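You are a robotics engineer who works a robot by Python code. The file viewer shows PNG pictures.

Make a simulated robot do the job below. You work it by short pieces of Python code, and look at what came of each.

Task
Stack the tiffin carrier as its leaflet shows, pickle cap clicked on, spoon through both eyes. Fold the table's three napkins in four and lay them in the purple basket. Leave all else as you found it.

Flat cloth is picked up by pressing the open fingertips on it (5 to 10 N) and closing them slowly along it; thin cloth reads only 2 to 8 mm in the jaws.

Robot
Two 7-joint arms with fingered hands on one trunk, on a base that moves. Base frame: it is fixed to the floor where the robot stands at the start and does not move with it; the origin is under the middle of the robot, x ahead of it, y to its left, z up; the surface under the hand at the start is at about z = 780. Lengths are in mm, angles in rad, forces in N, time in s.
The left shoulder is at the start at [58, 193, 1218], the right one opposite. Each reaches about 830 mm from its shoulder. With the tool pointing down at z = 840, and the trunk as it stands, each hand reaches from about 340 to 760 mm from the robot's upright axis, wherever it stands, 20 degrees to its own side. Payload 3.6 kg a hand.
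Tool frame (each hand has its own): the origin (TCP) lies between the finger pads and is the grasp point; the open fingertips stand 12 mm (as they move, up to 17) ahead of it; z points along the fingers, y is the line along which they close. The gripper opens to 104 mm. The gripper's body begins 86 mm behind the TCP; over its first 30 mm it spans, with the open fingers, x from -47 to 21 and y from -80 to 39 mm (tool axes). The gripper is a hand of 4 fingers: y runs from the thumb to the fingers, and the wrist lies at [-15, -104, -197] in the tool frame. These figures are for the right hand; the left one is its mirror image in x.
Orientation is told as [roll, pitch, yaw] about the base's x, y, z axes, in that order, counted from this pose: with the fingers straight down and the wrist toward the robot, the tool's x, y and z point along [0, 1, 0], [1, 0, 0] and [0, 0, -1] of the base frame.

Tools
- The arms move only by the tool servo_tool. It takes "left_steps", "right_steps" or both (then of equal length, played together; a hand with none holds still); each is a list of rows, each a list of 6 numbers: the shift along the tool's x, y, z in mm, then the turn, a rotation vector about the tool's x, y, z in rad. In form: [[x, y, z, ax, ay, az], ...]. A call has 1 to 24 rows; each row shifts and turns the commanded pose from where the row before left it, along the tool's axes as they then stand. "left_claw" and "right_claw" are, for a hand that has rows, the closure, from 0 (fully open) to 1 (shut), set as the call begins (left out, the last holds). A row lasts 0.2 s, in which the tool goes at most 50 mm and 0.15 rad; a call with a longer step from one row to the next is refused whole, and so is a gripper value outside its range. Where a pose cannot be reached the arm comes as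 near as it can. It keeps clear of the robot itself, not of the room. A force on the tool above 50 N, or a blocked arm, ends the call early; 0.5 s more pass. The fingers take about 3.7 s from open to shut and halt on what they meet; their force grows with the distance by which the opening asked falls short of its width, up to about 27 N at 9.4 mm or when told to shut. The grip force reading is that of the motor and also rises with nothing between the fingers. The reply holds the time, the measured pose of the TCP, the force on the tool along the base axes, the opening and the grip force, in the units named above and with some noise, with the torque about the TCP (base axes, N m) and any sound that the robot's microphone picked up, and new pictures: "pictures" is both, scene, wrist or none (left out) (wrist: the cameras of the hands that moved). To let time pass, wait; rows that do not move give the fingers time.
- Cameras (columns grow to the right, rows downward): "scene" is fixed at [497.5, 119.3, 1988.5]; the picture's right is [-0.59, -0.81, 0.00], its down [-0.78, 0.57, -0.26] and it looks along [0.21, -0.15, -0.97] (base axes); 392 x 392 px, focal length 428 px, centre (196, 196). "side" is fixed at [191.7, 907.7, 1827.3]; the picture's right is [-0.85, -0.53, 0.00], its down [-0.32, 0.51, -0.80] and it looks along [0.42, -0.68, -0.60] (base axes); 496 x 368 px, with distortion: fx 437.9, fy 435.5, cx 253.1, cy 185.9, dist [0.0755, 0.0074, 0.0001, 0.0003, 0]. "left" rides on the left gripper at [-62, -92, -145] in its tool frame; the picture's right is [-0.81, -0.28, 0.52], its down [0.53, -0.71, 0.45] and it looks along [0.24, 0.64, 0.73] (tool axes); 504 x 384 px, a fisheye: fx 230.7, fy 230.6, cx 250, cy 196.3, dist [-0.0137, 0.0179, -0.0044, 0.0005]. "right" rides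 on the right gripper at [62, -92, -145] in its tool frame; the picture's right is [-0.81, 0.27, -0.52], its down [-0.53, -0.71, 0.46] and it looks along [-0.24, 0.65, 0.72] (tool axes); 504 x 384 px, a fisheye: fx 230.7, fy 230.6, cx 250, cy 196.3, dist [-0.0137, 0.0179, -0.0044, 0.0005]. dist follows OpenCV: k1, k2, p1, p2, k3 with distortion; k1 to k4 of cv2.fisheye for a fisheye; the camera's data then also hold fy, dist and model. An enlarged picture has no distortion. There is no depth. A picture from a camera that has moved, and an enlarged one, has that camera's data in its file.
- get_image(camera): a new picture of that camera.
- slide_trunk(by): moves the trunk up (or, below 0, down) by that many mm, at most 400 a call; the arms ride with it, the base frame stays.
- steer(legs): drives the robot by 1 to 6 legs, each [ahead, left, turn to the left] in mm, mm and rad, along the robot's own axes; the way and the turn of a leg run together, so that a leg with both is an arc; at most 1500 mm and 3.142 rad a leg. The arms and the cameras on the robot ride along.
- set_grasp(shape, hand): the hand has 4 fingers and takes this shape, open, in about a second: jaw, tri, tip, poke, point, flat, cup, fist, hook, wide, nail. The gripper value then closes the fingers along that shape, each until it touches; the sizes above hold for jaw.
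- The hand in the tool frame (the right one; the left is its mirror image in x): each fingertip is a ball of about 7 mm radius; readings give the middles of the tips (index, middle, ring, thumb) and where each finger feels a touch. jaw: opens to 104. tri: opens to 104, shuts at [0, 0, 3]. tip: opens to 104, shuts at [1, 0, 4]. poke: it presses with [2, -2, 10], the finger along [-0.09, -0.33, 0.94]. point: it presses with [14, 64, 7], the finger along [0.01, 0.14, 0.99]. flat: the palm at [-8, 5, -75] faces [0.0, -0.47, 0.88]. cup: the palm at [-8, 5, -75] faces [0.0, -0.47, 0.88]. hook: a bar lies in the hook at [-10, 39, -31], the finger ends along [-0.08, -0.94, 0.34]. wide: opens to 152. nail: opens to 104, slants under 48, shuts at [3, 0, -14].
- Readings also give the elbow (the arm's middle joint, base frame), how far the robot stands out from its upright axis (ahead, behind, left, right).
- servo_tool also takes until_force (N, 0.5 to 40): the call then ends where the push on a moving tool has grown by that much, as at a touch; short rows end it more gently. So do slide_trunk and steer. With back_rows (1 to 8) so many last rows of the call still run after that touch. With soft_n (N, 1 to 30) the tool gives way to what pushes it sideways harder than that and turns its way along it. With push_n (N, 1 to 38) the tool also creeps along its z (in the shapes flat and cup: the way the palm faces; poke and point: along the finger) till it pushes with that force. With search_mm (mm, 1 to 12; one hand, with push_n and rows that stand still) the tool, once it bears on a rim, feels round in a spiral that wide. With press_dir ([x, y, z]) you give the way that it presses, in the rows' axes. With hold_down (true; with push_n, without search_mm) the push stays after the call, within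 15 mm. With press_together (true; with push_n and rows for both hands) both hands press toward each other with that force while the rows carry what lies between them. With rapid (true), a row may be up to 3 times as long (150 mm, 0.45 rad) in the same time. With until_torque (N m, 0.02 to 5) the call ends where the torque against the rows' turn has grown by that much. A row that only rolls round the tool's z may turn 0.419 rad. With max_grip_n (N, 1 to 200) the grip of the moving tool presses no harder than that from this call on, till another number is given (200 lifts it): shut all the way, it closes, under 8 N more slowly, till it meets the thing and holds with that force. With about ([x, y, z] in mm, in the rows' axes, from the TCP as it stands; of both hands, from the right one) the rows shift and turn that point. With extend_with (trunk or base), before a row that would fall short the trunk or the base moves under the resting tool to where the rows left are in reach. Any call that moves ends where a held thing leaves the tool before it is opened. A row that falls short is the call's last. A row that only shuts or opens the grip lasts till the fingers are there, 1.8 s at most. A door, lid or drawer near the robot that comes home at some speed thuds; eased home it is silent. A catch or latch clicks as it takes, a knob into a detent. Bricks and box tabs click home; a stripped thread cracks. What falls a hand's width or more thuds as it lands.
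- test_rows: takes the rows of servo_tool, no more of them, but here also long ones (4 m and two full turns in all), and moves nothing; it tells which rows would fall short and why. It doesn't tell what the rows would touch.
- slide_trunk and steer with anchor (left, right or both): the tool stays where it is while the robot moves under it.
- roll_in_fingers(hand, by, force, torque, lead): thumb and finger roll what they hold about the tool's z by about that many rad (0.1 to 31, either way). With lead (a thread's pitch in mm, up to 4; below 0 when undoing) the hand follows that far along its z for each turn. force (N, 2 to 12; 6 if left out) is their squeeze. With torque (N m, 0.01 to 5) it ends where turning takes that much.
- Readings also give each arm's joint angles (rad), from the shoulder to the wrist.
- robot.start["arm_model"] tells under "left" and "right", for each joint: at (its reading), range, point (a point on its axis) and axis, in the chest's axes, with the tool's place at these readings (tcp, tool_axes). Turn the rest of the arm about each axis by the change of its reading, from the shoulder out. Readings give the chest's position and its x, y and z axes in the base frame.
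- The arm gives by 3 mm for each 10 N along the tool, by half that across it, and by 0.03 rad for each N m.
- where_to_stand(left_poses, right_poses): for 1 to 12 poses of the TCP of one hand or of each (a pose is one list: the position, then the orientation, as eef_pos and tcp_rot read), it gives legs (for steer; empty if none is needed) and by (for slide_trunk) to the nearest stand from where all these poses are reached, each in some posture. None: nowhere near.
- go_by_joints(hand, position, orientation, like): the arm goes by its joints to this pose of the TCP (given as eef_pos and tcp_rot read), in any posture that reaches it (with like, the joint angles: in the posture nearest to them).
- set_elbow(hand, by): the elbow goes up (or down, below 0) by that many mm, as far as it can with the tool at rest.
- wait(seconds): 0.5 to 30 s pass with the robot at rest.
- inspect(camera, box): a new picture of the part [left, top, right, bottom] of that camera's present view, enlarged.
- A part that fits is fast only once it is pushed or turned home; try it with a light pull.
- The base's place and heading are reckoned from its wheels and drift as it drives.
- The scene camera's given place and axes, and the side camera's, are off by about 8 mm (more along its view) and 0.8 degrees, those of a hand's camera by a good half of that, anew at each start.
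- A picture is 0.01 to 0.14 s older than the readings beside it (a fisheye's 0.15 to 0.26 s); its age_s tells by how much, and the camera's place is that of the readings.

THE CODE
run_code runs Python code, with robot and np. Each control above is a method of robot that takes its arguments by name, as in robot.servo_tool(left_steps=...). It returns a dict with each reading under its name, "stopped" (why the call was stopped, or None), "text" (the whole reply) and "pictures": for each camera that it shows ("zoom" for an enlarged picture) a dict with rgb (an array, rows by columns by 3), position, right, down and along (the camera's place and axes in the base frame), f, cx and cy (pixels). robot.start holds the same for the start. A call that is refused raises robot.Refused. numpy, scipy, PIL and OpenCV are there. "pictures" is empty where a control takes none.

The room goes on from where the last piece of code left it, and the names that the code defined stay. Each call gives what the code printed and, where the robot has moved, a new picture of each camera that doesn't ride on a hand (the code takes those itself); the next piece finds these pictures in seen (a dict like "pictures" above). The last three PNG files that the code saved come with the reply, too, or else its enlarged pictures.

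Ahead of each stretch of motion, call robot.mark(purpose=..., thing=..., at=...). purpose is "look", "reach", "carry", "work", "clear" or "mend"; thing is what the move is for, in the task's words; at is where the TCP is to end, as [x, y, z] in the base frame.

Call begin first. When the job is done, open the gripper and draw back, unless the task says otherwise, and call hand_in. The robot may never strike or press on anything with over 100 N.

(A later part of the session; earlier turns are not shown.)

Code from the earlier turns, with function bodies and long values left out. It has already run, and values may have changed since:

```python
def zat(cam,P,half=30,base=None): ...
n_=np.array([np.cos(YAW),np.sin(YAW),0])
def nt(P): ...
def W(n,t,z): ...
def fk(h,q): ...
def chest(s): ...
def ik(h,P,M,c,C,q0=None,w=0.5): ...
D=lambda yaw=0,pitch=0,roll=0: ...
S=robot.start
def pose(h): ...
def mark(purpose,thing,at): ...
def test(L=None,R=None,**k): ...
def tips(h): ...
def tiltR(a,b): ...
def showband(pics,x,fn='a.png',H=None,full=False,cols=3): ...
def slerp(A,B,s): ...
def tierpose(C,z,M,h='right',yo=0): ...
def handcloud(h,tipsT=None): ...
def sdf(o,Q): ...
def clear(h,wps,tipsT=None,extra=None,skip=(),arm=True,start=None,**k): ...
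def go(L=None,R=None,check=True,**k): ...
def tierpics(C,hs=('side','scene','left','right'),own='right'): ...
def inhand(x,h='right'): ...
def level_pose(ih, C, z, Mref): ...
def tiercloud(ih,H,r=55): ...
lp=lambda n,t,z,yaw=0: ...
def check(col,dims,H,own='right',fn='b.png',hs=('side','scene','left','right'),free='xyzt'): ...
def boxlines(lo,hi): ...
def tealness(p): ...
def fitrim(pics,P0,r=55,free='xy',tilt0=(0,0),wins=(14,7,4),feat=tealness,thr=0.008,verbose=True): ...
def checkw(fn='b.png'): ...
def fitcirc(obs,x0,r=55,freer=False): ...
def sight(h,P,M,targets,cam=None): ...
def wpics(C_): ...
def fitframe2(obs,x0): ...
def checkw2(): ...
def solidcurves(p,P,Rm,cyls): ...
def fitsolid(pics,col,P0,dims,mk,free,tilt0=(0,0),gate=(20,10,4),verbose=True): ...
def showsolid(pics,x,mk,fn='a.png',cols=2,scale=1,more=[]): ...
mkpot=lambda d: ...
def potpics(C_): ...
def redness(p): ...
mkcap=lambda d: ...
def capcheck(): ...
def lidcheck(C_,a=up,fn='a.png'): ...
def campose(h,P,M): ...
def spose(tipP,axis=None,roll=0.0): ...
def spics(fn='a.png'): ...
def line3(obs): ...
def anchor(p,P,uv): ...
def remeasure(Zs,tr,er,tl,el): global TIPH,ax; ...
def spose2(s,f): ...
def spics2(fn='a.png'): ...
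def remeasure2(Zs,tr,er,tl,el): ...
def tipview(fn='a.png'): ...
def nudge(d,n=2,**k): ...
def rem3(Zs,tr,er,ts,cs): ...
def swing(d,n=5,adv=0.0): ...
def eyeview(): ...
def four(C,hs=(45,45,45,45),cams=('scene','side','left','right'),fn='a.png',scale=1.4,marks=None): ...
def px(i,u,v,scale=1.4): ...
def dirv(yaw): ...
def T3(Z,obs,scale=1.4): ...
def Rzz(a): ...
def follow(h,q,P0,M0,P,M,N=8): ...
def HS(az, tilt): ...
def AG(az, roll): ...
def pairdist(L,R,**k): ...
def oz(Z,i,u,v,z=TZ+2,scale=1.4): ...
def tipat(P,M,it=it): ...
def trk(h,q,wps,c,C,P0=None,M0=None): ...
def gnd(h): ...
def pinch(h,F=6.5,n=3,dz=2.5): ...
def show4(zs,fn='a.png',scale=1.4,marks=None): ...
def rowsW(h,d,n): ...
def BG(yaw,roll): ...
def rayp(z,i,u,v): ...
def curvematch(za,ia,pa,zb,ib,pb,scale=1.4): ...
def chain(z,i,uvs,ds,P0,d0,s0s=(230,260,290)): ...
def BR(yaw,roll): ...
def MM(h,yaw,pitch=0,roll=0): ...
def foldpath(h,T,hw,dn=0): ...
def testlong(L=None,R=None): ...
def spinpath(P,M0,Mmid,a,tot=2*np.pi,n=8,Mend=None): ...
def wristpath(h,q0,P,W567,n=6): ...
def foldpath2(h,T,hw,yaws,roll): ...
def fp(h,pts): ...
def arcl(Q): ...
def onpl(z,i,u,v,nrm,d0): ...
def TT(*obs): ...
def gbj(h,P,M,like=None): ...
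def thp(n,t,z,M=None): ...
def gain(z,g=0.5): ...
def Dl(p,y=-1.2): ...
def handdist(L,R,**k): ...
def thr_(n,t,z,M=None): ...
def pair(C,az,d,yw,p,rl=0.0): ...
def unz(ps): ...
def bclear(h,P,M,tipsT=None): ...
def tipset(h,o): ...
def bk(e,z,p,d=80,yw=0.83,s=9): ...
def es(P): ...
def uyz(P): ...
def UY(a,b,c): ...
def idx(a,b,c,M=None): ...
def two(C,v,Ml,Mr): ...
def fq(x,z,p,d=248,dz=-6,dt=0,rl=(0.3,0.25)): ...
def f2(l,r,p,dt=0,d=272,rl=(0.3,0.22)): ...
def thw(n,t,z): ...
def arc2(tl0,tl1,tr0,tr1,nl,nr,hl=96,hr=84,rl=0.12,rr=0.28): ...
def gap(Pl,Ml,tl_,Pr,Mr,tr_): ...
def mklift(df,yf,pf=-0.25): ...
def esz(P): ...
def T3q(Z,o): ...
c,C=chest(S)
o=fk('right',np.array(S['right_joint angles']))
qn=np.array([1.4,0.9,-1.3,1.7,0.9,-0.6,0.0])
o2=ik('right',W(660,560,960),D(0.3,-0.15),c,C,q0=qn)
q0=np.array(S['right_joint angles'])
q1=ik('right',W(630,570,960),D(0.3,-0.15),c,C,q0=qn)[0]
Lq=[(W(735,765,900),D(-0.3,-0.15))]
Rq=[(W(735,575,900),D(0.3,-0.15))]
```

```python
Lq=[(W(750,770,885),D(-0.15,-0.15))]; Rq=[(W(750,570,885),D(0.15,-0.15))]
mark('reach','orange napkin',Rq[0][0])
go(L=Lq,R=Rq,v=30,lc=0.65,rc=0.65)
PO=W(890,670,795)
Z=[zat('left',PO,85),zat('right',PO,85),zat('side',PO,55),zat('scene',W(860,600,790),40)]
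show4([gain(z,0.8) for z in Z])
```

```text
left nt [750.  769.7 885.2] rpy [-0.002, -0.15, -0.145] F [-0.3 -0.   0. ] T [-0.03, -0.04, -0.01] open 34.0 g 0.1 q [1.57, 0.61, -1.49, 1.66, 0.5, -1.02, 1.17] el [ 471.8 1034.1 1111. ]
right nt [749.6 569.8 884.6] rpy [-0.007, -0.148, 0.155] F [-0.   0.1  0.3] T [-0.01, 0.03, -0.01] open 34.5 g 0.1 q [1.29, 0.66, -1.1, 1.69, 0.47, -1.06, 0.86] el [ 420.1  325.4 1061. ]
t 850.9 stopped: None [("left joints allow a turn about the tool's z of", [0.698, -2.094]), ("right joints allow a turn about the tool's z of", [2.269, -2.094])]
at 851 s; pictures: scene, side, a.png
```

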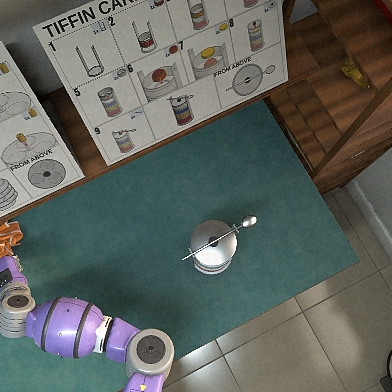

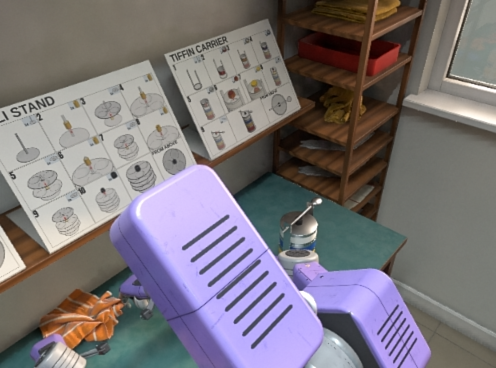

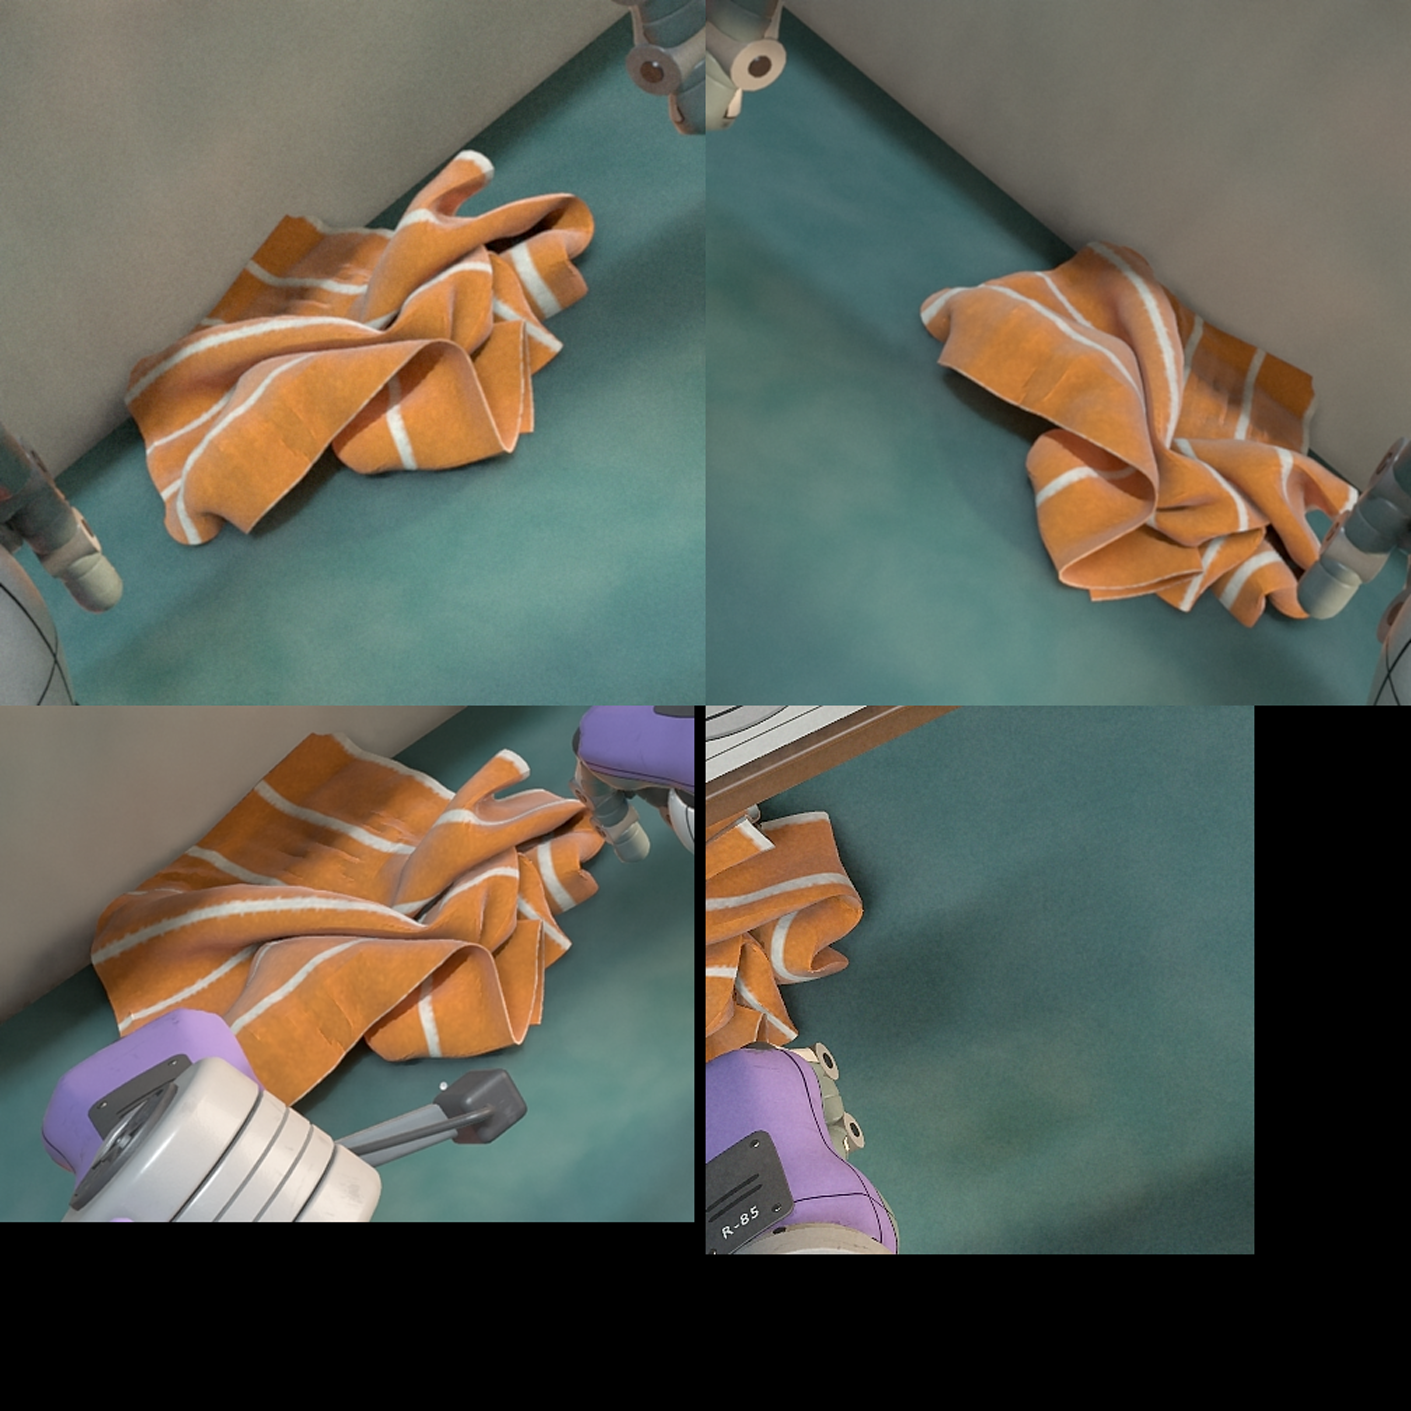

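```python
cA=T3(Z,{0:(248,533),1:(938,363)})
cB=T3(Z,{0:(533,431),1:(1093,600)})
T3(Z,{0:(510,452),1:(1060,577)})
T3(Z,{0:(527,322),1:(1201,572)})
o=curvematch(Z[0],0,[(275,503),(300,478),(335,435),(380,388),(420,348),(450,342),(472,380)],Z[1],1,[(938,363),(990,393),(1035,412),(1100,445),(1145,473),(1157,505),(1130,530),(1090,555),(1060,577)])
Z2=[zat('left',cA+W(15,-15,0)-W(0,0,0),38),zat('right',cA+W(15,-15,0)-W(0,0,0),30),zat('left',cB,35),zat('right',cB,40)]
show4([gain(z,0.8) for z in Z2])
```

```text
[848.3 724.8 786.8] [0.6, 0.6]
[808.7 618.6 778.2] [0.6, 0.6]
[800.8 633.3 787.1] [0.4, 0.4]
[837.9 592.1 796.4] [0.5, 0.5]
(275, 503) -> (993, 394) [868. 707. 772.] 0.0
(300, 478) -> (1013, 403) [853. 693. 790.] 0.0
(335, 435) -> (1064, 427) [855. 672. 795.] 0.1
(380, 388) -> (1116, 455) [851. 648. 804.] 0.0
(420, 348) -> (1145, 473) [837. 633. 821.] 0.7
(450, 342) -> (1103, 447) [789. 645. 861.] 0.0
(472, 380) -> (947, 368) [732. 671. 905.] 0.0
at 851 s; pictures: a.png
```

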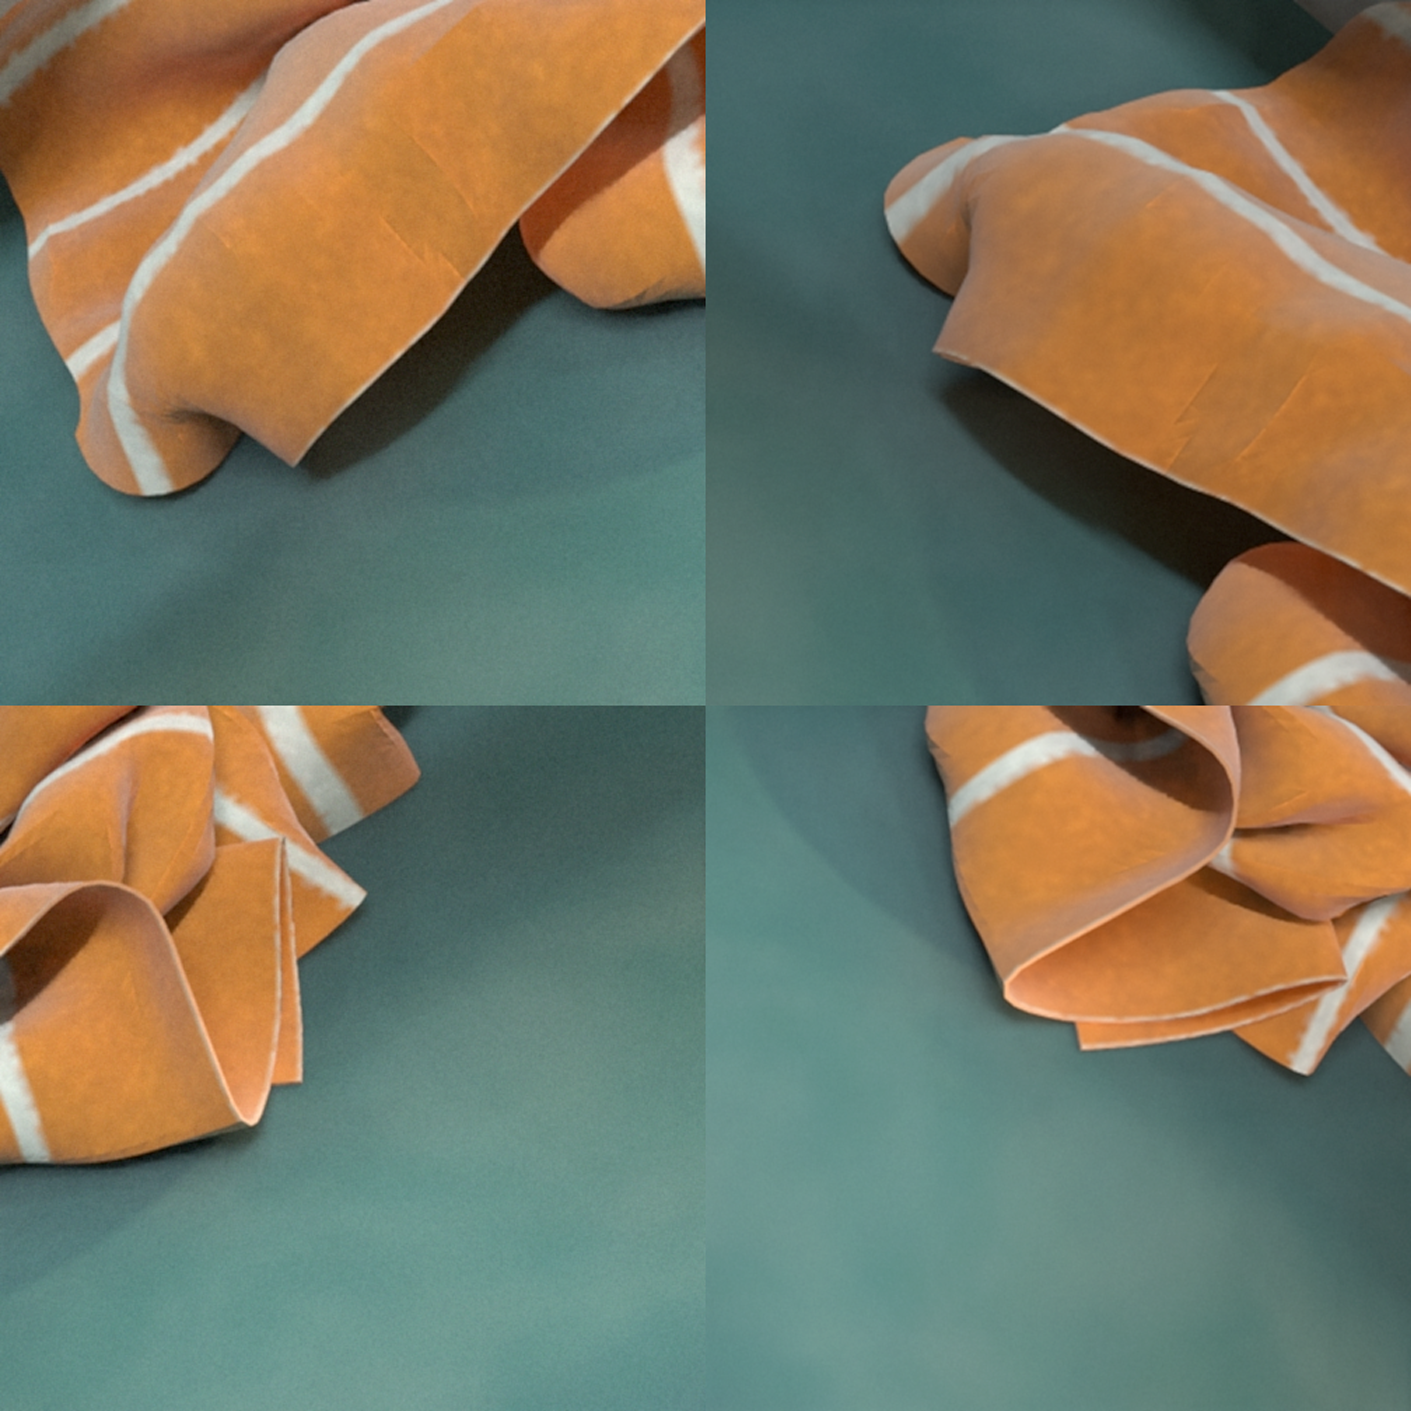

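```python
T3(Z2,{0:(296,466),1:(933,350)})
T3(Z2,{0:(152,495),1:(897,243)})
T3(Z2,{0:(180,412),1:(968,195)})
T3(Z2,{0:(465,280),1:(1168,470)})
T3(Z2,{0:(377,213),1:(1218,365)})
T3(Z2,{0:(215,228),1:(1175,183)})
print('edge')
o=curvematch(Z2[0],0,[(325,428),(380,372),(430,325),(465,280),(520,215),(600,130),(690,35)],Z2[1],1,[(933,350),(985,370),(1060,415),(1168,470),(1230,500),(1310,542),(1410,595)])
print('stripe')
o=curvematch(Z2[0],0,[(120,400),(135,300),(200,205),(300,120),(380,35)],Z2[1],1,[(897,243),(930,185),(980,145),(1060,130),(1150,155),(1250,215),(1330,280),(1410,320)])
print('edge2')
o=curvematch(Z2[0],0,[(270,450),(240,432),(210,415)],Z2[1],1,[(933,350),(950,305),(967,265),(972,225),(968,195)])
```

```text
[847.9 724.9 787.3] [0.6, 0.6]
[875.2 748.  774. ] [1.5, 1.5]
[859.2 734.  802.7] [0.1, 0.1]
[842.6 687.7 802.4] [0.6, 0.6]
[853.6 691.6 813.7] [1.1, 1.1]
[865.6 711.8 822.5] [0.2, 0.2]
edge
(325, 428) -> (1013, 387) [858. 717. 780.] 0.0
(380, 372) -> (1086, 428) [857. 705. 785.] 0.0
(430, 325) -> (1131, 451) [848. 695. 795.] 0.0
(465, 280) -> (1196, 483) [852. 686. 794.] 0.0
(520, 215) -> (1285, 529) [855. 673. 795.] 0.0
(600, 130) -> (1386, 582) [852. 657. 802.] 0.0
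(690, 35) -> (1407, 593) [822. 650. 832.] 1.4
stripe
(120, 400) -> (986, 144) [873. 741. 800.] 0.0
(135, 300) -> (1116, 146) [885. 729. 806.] 0.0
(200, 205) -> (1333, 281) [943. 708. 766.] 0.0
(300, 120) -> (1374, 302) [895. 688. 806.] 0.0
(380, 35) -> (1410, 320) [865. 675. 832.] 1.0
edge2
(270, 450) -> (948, 310) [851. 727. 792.] 0.0
(240, 432) -> (963, 273) [855. 729. 795.] 0.0
(210, 415) -> (971, 232) [857. 731. 800.] 0.0
at 851 s; pictures: none, as the robot has not moved
```

```python
o=curvematch(Z[0],0,[(180,355),(240,328),(300,319),(350,322)],Z[1],1,[(1100,248),(1135,280),(1160,320),(1172,370),(1174,420)])
Mo=D(-0.2,-0.85)
thM=np.array([0.7,-35,3])
wp=[(795,712,822),(826,700,791),(843,700,787.5),(853,704,789),(854,709,802),(851,711,815)]
Ls=[(W(*wp[0])-D(-0.2,-0.7)@thM,D(-0.2,-0.7))]+[(W(*p)-Mo@thM,Mo) for p in wp[1:]]
for l in Ls: print(nt(l[0]), nt(l[0]+l[1]@np.array([0,35,4])))
test(L=Ls); clear('left',Ls,tipsT=tipset('left',56))
Rw=[(W(770,545,880),D(0.55,-0.2))]
handdist(Ls,[pose('right')]*len(Ls)); handdist(Ls,Rw)
```

```text
(180, 355) -> (1100, 248) [886. 702. 853.] 0.9
(240, 328) -> (1156, 313) [900. 673. 836.] 0.0
(300, 319) -> (1171, 365) [883. 654. 833.] 0.1
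(350, 322) -> (1174, 411) [870. 641. 825.] 0.0
[819.2 706.4 846.8] [848.  700.5 866.3]
[846.3 695.2 819.3] [871.9 690.  842.9]
[863.3 695.2 815.8] [888.9 690.  839.4]
[873.3 699.2 817.3] [898.9 694.  840.9]
[874.3 704.2 830.3] [899.9 699.  853.9]
[871.3 706.2 843.3] [896.9 701.  866.9]
9 rows every row is in reach
left fingertips at the last pose, as now bent (base frame): [[991.0, 548.0, 859.0], [942.0, 577.0, 872.0], [939.0, 595.0, 874.0], [959.0, 560.0, 822.0]]
left 9 rows; clearances {'table': (6, 6, 24)} max q4 1.65 ikerr 0.0
hand gap [61, 56, 57, 66, 81, 101, 90, 86, 88]
hand gap [64, 68, 77, 90, 106, 115, 114, 123, 125]
at 851 s; pictures: scene, side
```

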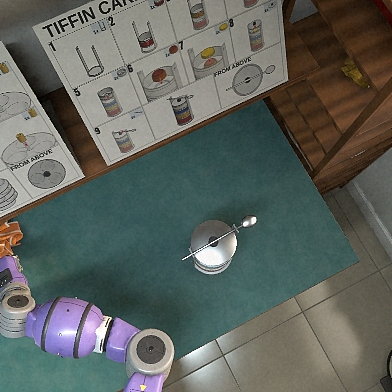

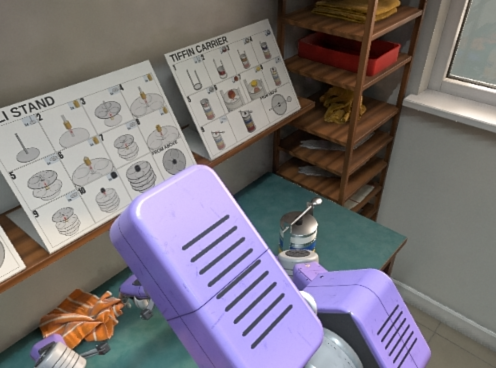

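```python
thM=np.array([0.7,-40,3])
wp=[(795,712,822),(826,700,791),(843,700,787),(853,704,788.5),(854,709,802),(851,711,813)]
Ls=[(W(*wp[0])-D(-0.2,-0.7)@thM,D(-0.2,-0.7))]+[(W(*p)-Mo@thM,Mo) for p in wp[1:]]
mark('reach','orange napkin',Ls[-1][0])
go(L=Ls,lc=1-66/104,v=9)
P=W(855,712,815)
Z=[zat('left',P,55),zat('right',P,38)]
show4([gain(z,0.8) for z in Z])
print([nt(p) for p in tips('left')])
```

```text
left nt [874.2 705.4 845.4] rpy [0.007, -0.848, -0.21] F [-0.4  0.7 -0.6] T [-0.1, -0.11, -0.14] open 67.5 g 0.2 q [1.27, 0.18, -1.31, 0.85, -1.1, -0.56, 2.17] el [ 459.5  907.9 1019. ]
t 856.1 stopped: None [("left joints allow a turn about the tool's z of", [1.047, -1.396])]
[array([902.9, 699. , 873.3]), array([839.7, 721.1, 873.5]), array([834.7, 739.2, 876.5]), array([850.2, 710.1, 813.3])]
at 856 s; pictures: scene, side, a.png
```

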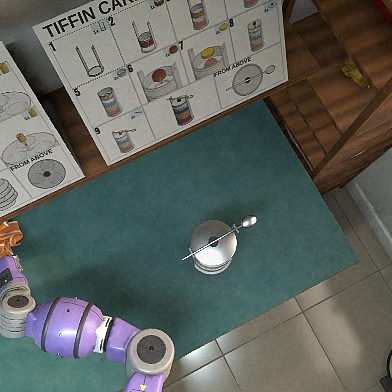

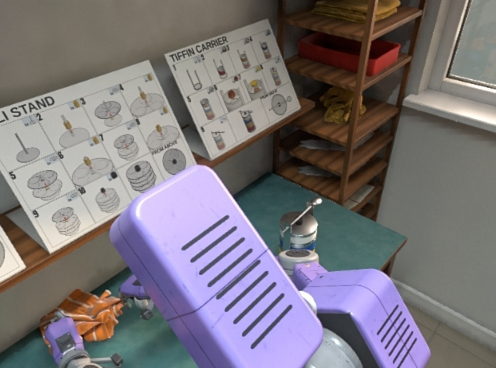

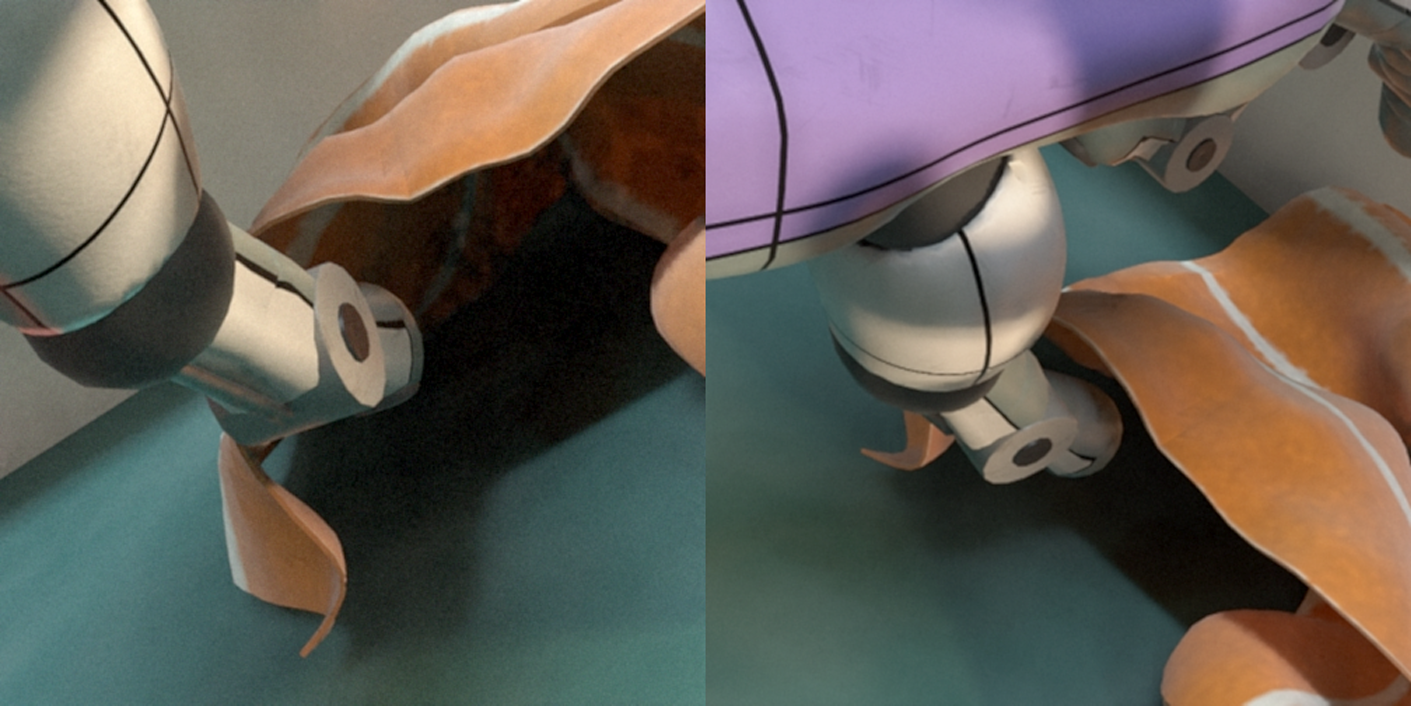

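```python
T3(Z,{0:(304,656),1:(862,451)})
T3(Z,{0:(408,200),1:(1160,447)})
T3(Z,{0:(530,155),1:(1230,523)})
o=curvematch(Z[0],0,[(255,232),(290,212),(335,198),(370,198),(470,173)],Z[1],1,[(1055,315),(1095,345),(1125,390),(1160,447),(1230,523),(1280,565),(1330,610)])
Z2=[zat('left',W(850,725,805),75),zat('right',W(855,725,810),22),zat('side',W(860,720,810),25),zat('left',W(855,735,790),35)]
show4([gain(z,0.65) for z in Z2],fn='b.png')
```

```text
[832.4 735.1 788.8] [0.3, 0.3]
[836.9 692.9 828.1] [0.8, 0.8]
[837.2 677.1 824.5] [0.6, 0.6]
(255, 232) -> (1076, 331) [837. 712. 835.] 0.0
(290, 212) -> (1101, 354) [837. 707. 835.] 0.0
(335, 198) -> (1124, 388) [835. 701. 834.] 0.0
(370, 198) -> (1138, 412) [836. 697. 831.] 0.1
(470, 173) -> (1189, 478) [836. 685. 828.] 0.1
at 856 s; pictures: b.png
```

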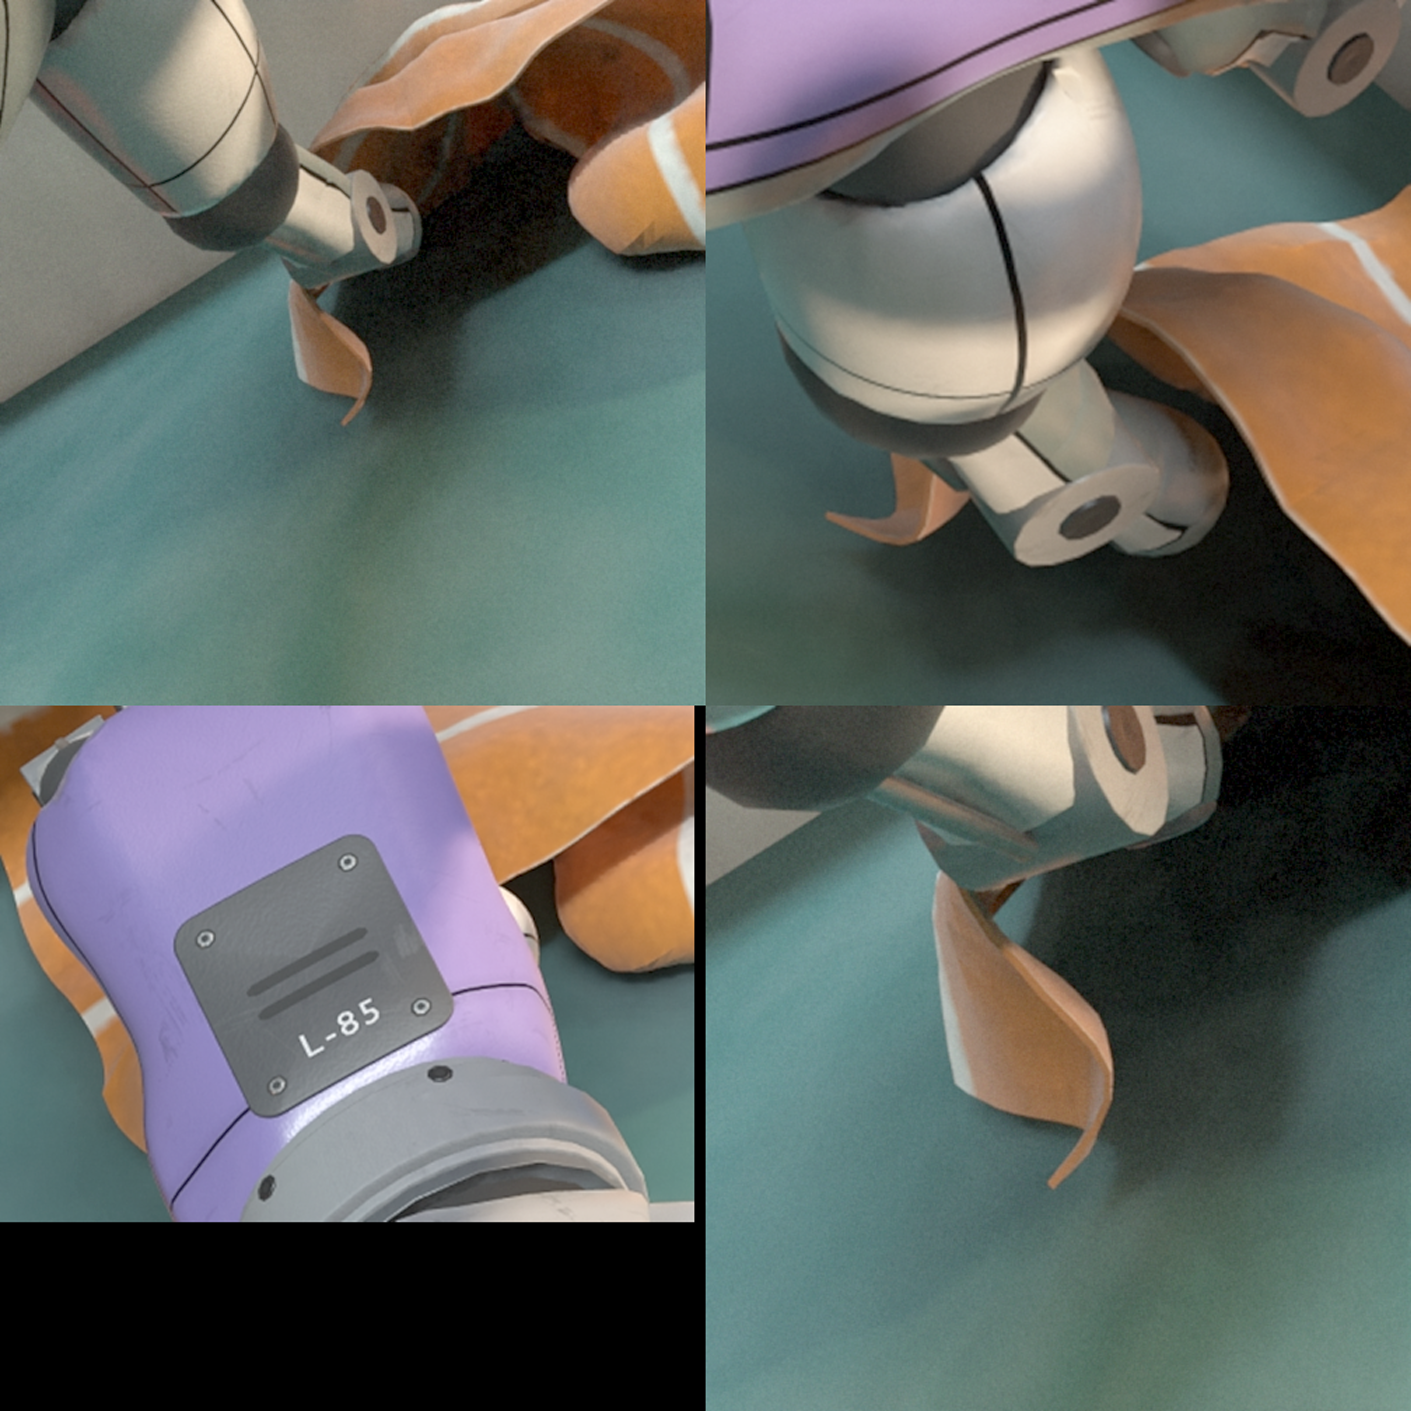

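```python
wp=[(851,725,812),(851,742,811)]
Ls=[(W(*p)-Mo@thM,Mo) for p in wp]
mark('reach','orange napkin',Ls[-1][0])
go(L=Ls,v=6)
P=W(848,740,812)
Z=[zat('left',P,65),zat('right',P,35)]
show4([gain(z,0.7) for z in Z])
print([nt(p) for p in tips('left')])
```

```text
left nt [874.7 737.1 842.3] rpy [-0.009, -0.853, -0.198] F [-0.5  0.7 -0.7] T [-0.11, -0.12, -0.13] open 67.5 g 0.1 q [1.26, 0.25, -1.31, 0.88, -1.16, -0.54, 2.25] el [ 456.2  929.6 1018. ]
t 857.8 stopped: None [("left joints allow a turn about the tool's z of", [0.873, -1.745])]
[array([903.4, 731. , 870.4]), array([840.2, 753.1, 870.2]), array([835.1, 771.2, 873. ]), array([850.8, 741.5, 810.1])]
at 858 s; pictures: scene, side, a.png
```

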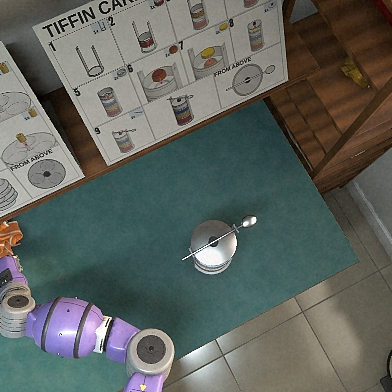

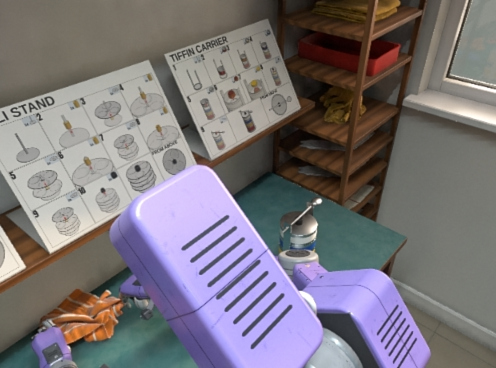

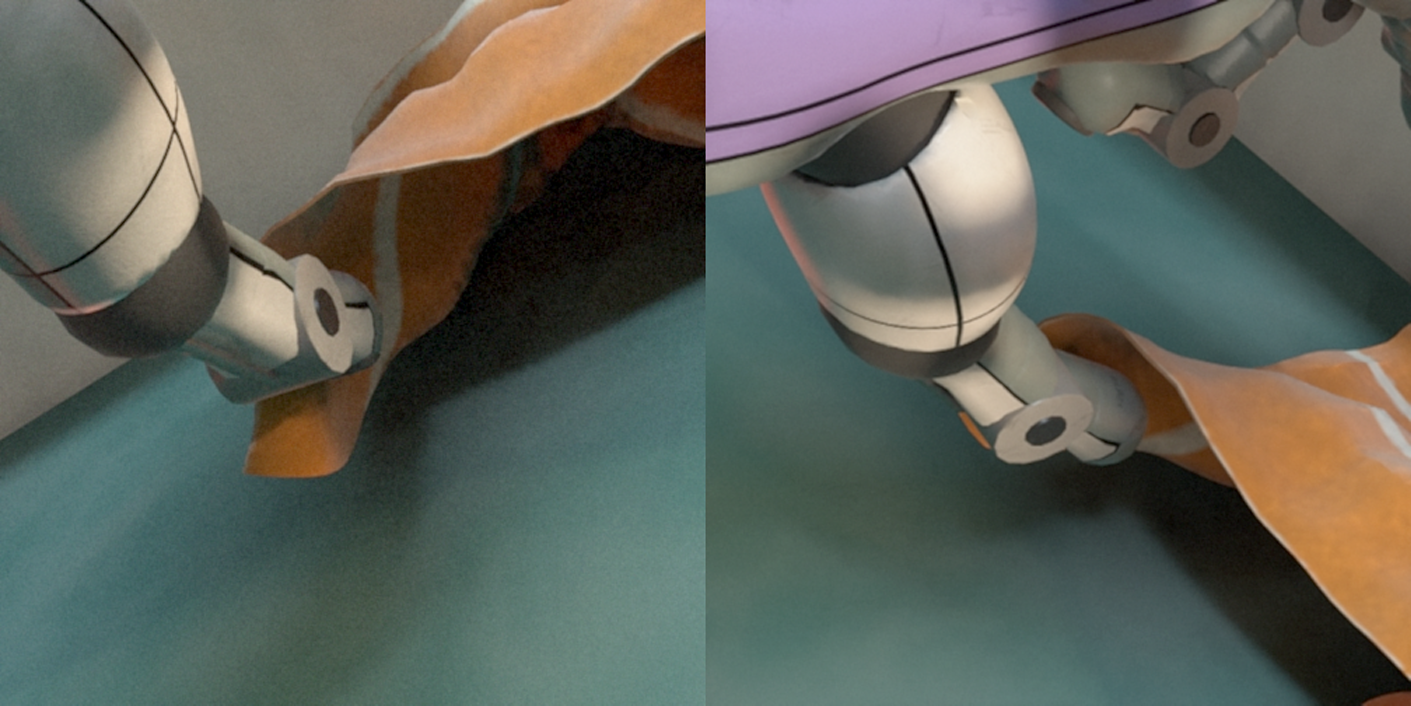

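```python
T3(Z,{0:(335,183),1:(1178,385)})
T3(Z,{0:(245,472),1:(990,447)})
o=curvematch(Z[0],0,[(265,235),(300,210),(400,172),(480,157)],Z[1],1,[(1040,325),(1060,316),(1095,317),(1130,335),(1178,385),(1210,445),(1255,512),(1330,598)])
o=curvematch(Z[1],1,[(961,415),(975,435),(990,447)],Z[0],0,[(258,380),(255,405),(250,440),(245,472),(300,476),(340,470),(360,430)])
for n in (835,845,855): print(nt(onpl(Z[0],0,245,472,n_,float(W(n,0,0)@n_))), nt(onpl(Z[0],0,340,468,n_,float(W(n+25,0,0)@n_))))
Z2=[zat('side',W(860,760,810),25),zat('right',W(848,750,808),16)]
show4([gain(z,0.65) for z in Z2],fn='b.png')
```

```text
[842.3 727.4 828.9] [1.4, 1.4]
[835.3 756.2 798.7] [7.8, 7.8]
(265, 235) -> (1095, 317) [842. 742. 829.] 0.0
(300, 210) -> (1137, 342) [844. 736. 829.] 0.0
(400, 172) -> (1201, 428) [839. 719. 826.] 0.0
(480, 157) -> (1244, 496) [838. 707. 822.] 0.0
(961, 415) -> (304, 475) [840. 758. 794.] 0.0
(975, 435) -> (328, 472) [840. 754. 792.] 0.0
(990, 447) -> (344, 462) [840. 751. 792.] 0.0
[835.  763.6 801.3] [860.  757.5 781.5]
[845.  767.1 796.7] [870.  760.1 776.4]
[855.  770.6 792.1] [880.  762.8 771.4]
at 858 s; pictures: b.png
```

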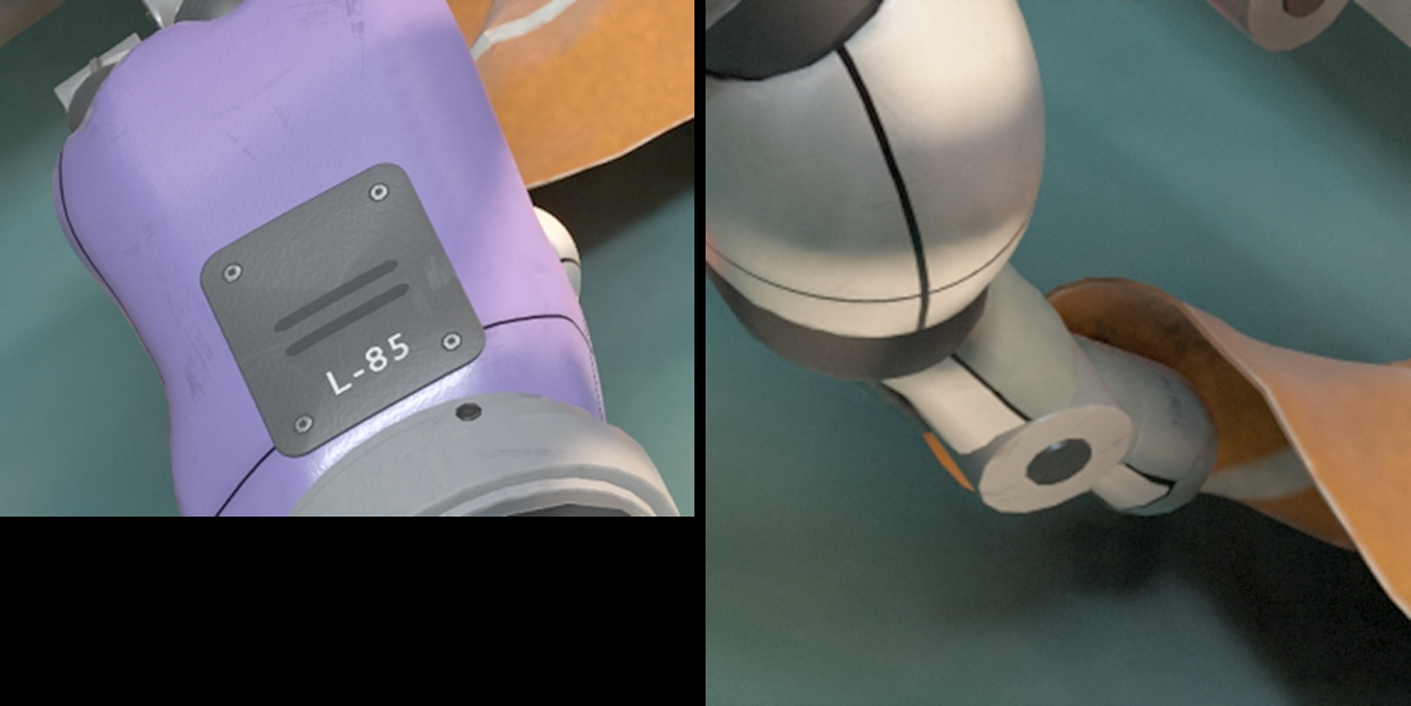

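```python
wp=[(856,754,809)]
Ls=[(W(*p)-Mo@thM,Mo) for p in wp]
mark('reach','orange napkin',Ls[-1][0])
go(L=Ls,v=5)
P=W(852,752,812)
Z=[zat('left',P,55),zat('right',P,25)]
show4([gain(z,0.65) for z in Z])
print([nt(p) for p in tips('left')])
```

```text
left nt [879.1 747.7 841.1] rpy [0.007, -0.848, -0.201] F [-0.5  0.7 -0.8] T [-0.11, -0.13, -0.13] open 67.5 g 0.0 q [1.28, 0.26, -1.34, 0.86, -1.15, -0.54, 2.28] el [ 458.9  932.  1023. ]
t 859.0 stopped: None [("left joints allow a turn about the tool's z of", [0.873, -1.745])]
[array([907.9, 741.6, 869. ]), array([844.5, 763.1, 869.2]), array([839.3, 781.1, 872.2]), array([855.1, 752.2, 809. ])]
at 859 s; pictures: scene, side, a.png
```

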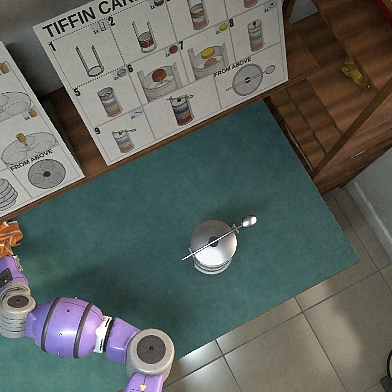

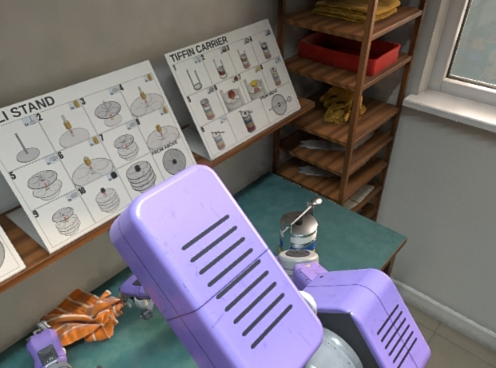

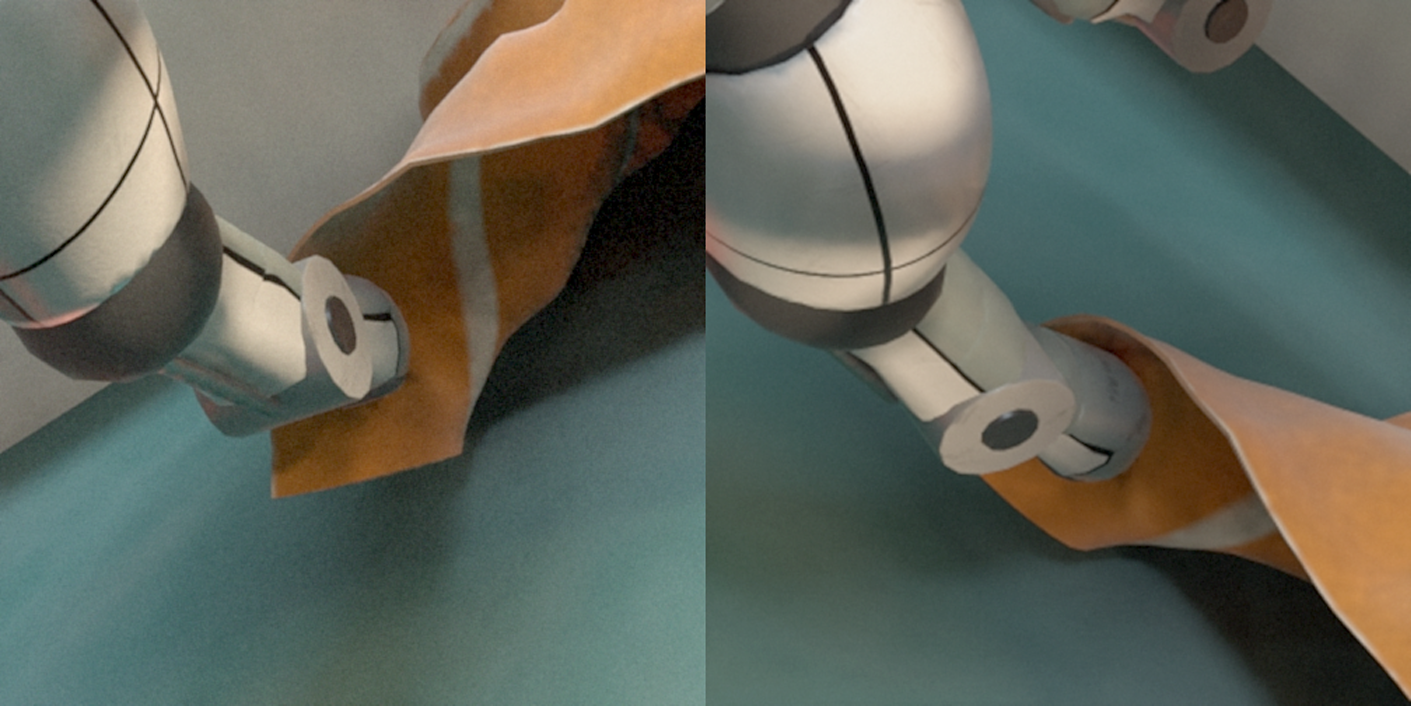

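```python
T3(Z,{0:(462,453),1:(1083,548)})
T3(Z,{0:(410,162),1:(1232,435)})
o=curvematch(Z[0],0,[(292,255),(310,228),(340,207),(380,185)],Z[1],1,[(1042,326),(1080,316),(1120,323),(1160,352),(1200,400),(1232,435)])
o=curvematch(Z[1],1,[(985,477),(1030,515)],Z[0],0,[(275,497),(350,480),(420,463),(462,453)])
o=curvematch(Z[1],1,[(1160,542),(1210,528),(1260,510)],Z[0],0,[(470,410),(483,350),(480,290),(468,220),(462,160)])
o=curvematch(Z[1],1,[(1230,552),(1270,567),(1305,578)],Z[0],0,[(470,410),(500,352),(555,295),(585,240),(620,180)])
for n in (840,850,860): print(nt(onpl(Z[0],0,275,497,n_,float(W(n,0,0)@n_))))
```

```text
[856.3 749.  783.8] [0.2, 0.2]
[846.3 731.5 824.7] [0.5, 0.5]
(292, 255) -> (1109, 321) [852. 753. 821.] 0.0
(310, 228) -> (1135, 334) [851. 748. 824.] 0.0
(340, 207) -> (1167, 360) [850. 743. 824.] 0.1
(380, 185) -> (1200, 400) [848. 737. 824.] 0.0
(985, 477) -> (377, 474) [846. 758. 793.] 0.0
(1030, 515) -> (423, 462) [849. 753. 789.] 0.0
(1160, 542) -> (481, 358) [856. 739. 794.] 0.1
(1210, 528) -> (480, 364) [873. 742. 785.] 0.0
(1260, 510) -> (472, 402) [905. 751. 766.] 0.0
(1230, 552) -> (508, 344) [870. 737. 787.] 0.0
(1270, 567) -> (530, 321) [873. 732. 787.] 0.0
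(1305, 578) -> (547, 303) [876. 729. 787.] 0.0
[840.  769.3 800.1]
[850.  772.6 795.5]
[860.  775.9 790.9]
at 859 s; pictures: none, as the robot has not moved
```

```python
Ls=[]
for k in range(1,9):
    s=k/8; o=67+(24-67)*s
    M=D(-0.2+0.3*s,-0.85+0.4*s); th=W(855,752.2,809-6*s)
    Ls.append((th-M@np.array([0.5,-(o/2+7),3]),M))
clear('left',Ls,tipsT=tipset('left',24)); handdist(Ls,[pose('right')]*8)
mark('reach','orange napkin',Ls[-1][0])
go(L=Ls,lc=1-24/104,N=8,ease=False)
P=W(862,752,808)
Z=[zat('left',P,55),zat('right',P,25)]
show4([gain(z,0.65) for z in Z])
print([nt(p) for p in tips('left')])
```

```text
left 6 rows; clearances {'table': (16, 5, 24)} max q4 0.91 ikerr 0.0
hand gap [121, 110, 99, 89, 81, 77]
left nt [871.  754.  813.7] rpy [-0.004, -0.452, 0.101] F [-0.6  0.1 -0.1] T [-0.05, -0.07, -0.04] open 24.5 g 0.1 q [1.35, 0.16, -1.27, 0.86, -0.19, -0.75, 1.48] el [ 475.8  900.2 1040. ]
t 861.1 stopped: None [("left joints allow a turn about the tool's z of", [1.222, -0.524])]
[array([889.3, 755.6, 818.6]), array([846. , 760.9, 854.7]), array([838.5, 776.3, 859.8]), array([854.9, 752. , 802.1])]
at 861 s; pictures: scene, side, a.png
```

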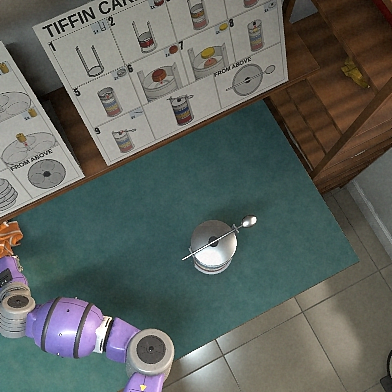

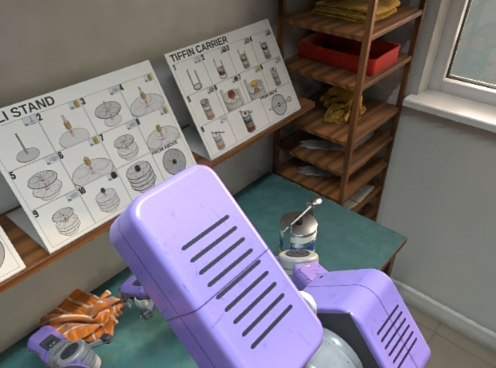

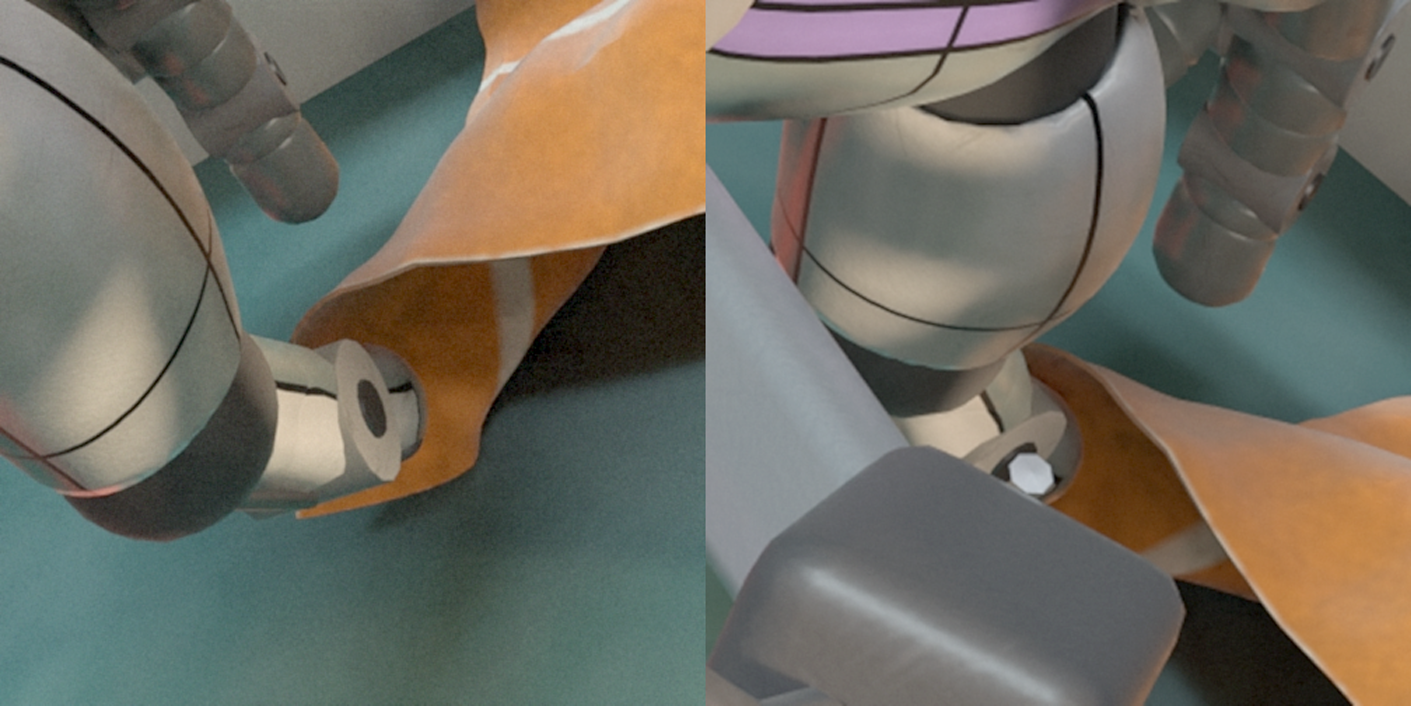

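```python
T3(Z,{0:(412,264),1:(1165,447)})
o=curvematch(Z[0],0,[(297,330),(315,305),(345,288),(380,277)],Z[1],1,[(1025,345),(1060,352),(1090,373),(1125,408),(1165,447)])
print(nt(oz(Z,0,477,462,782)), nt(oz(Z,0,297,516,792)))
```

```text
[829.5 723.9 835.4] [0.2, 0.2]
(297, 330) -> (1054, 351) [840. 745. 827.] 0.0
(315, 305) -> (1085, 369) [833. 737. 834.] 0.0
(345, 288) -> (1114, 397) [829. 731. 837.] 0.0
(380, 277) -> (1142, 424) [830. 728. 835.] 0.0
[856.1 747.8 782. ] [850.  771.4 792. ]
at 861 s; pictures: none, as the robot has not moved
```

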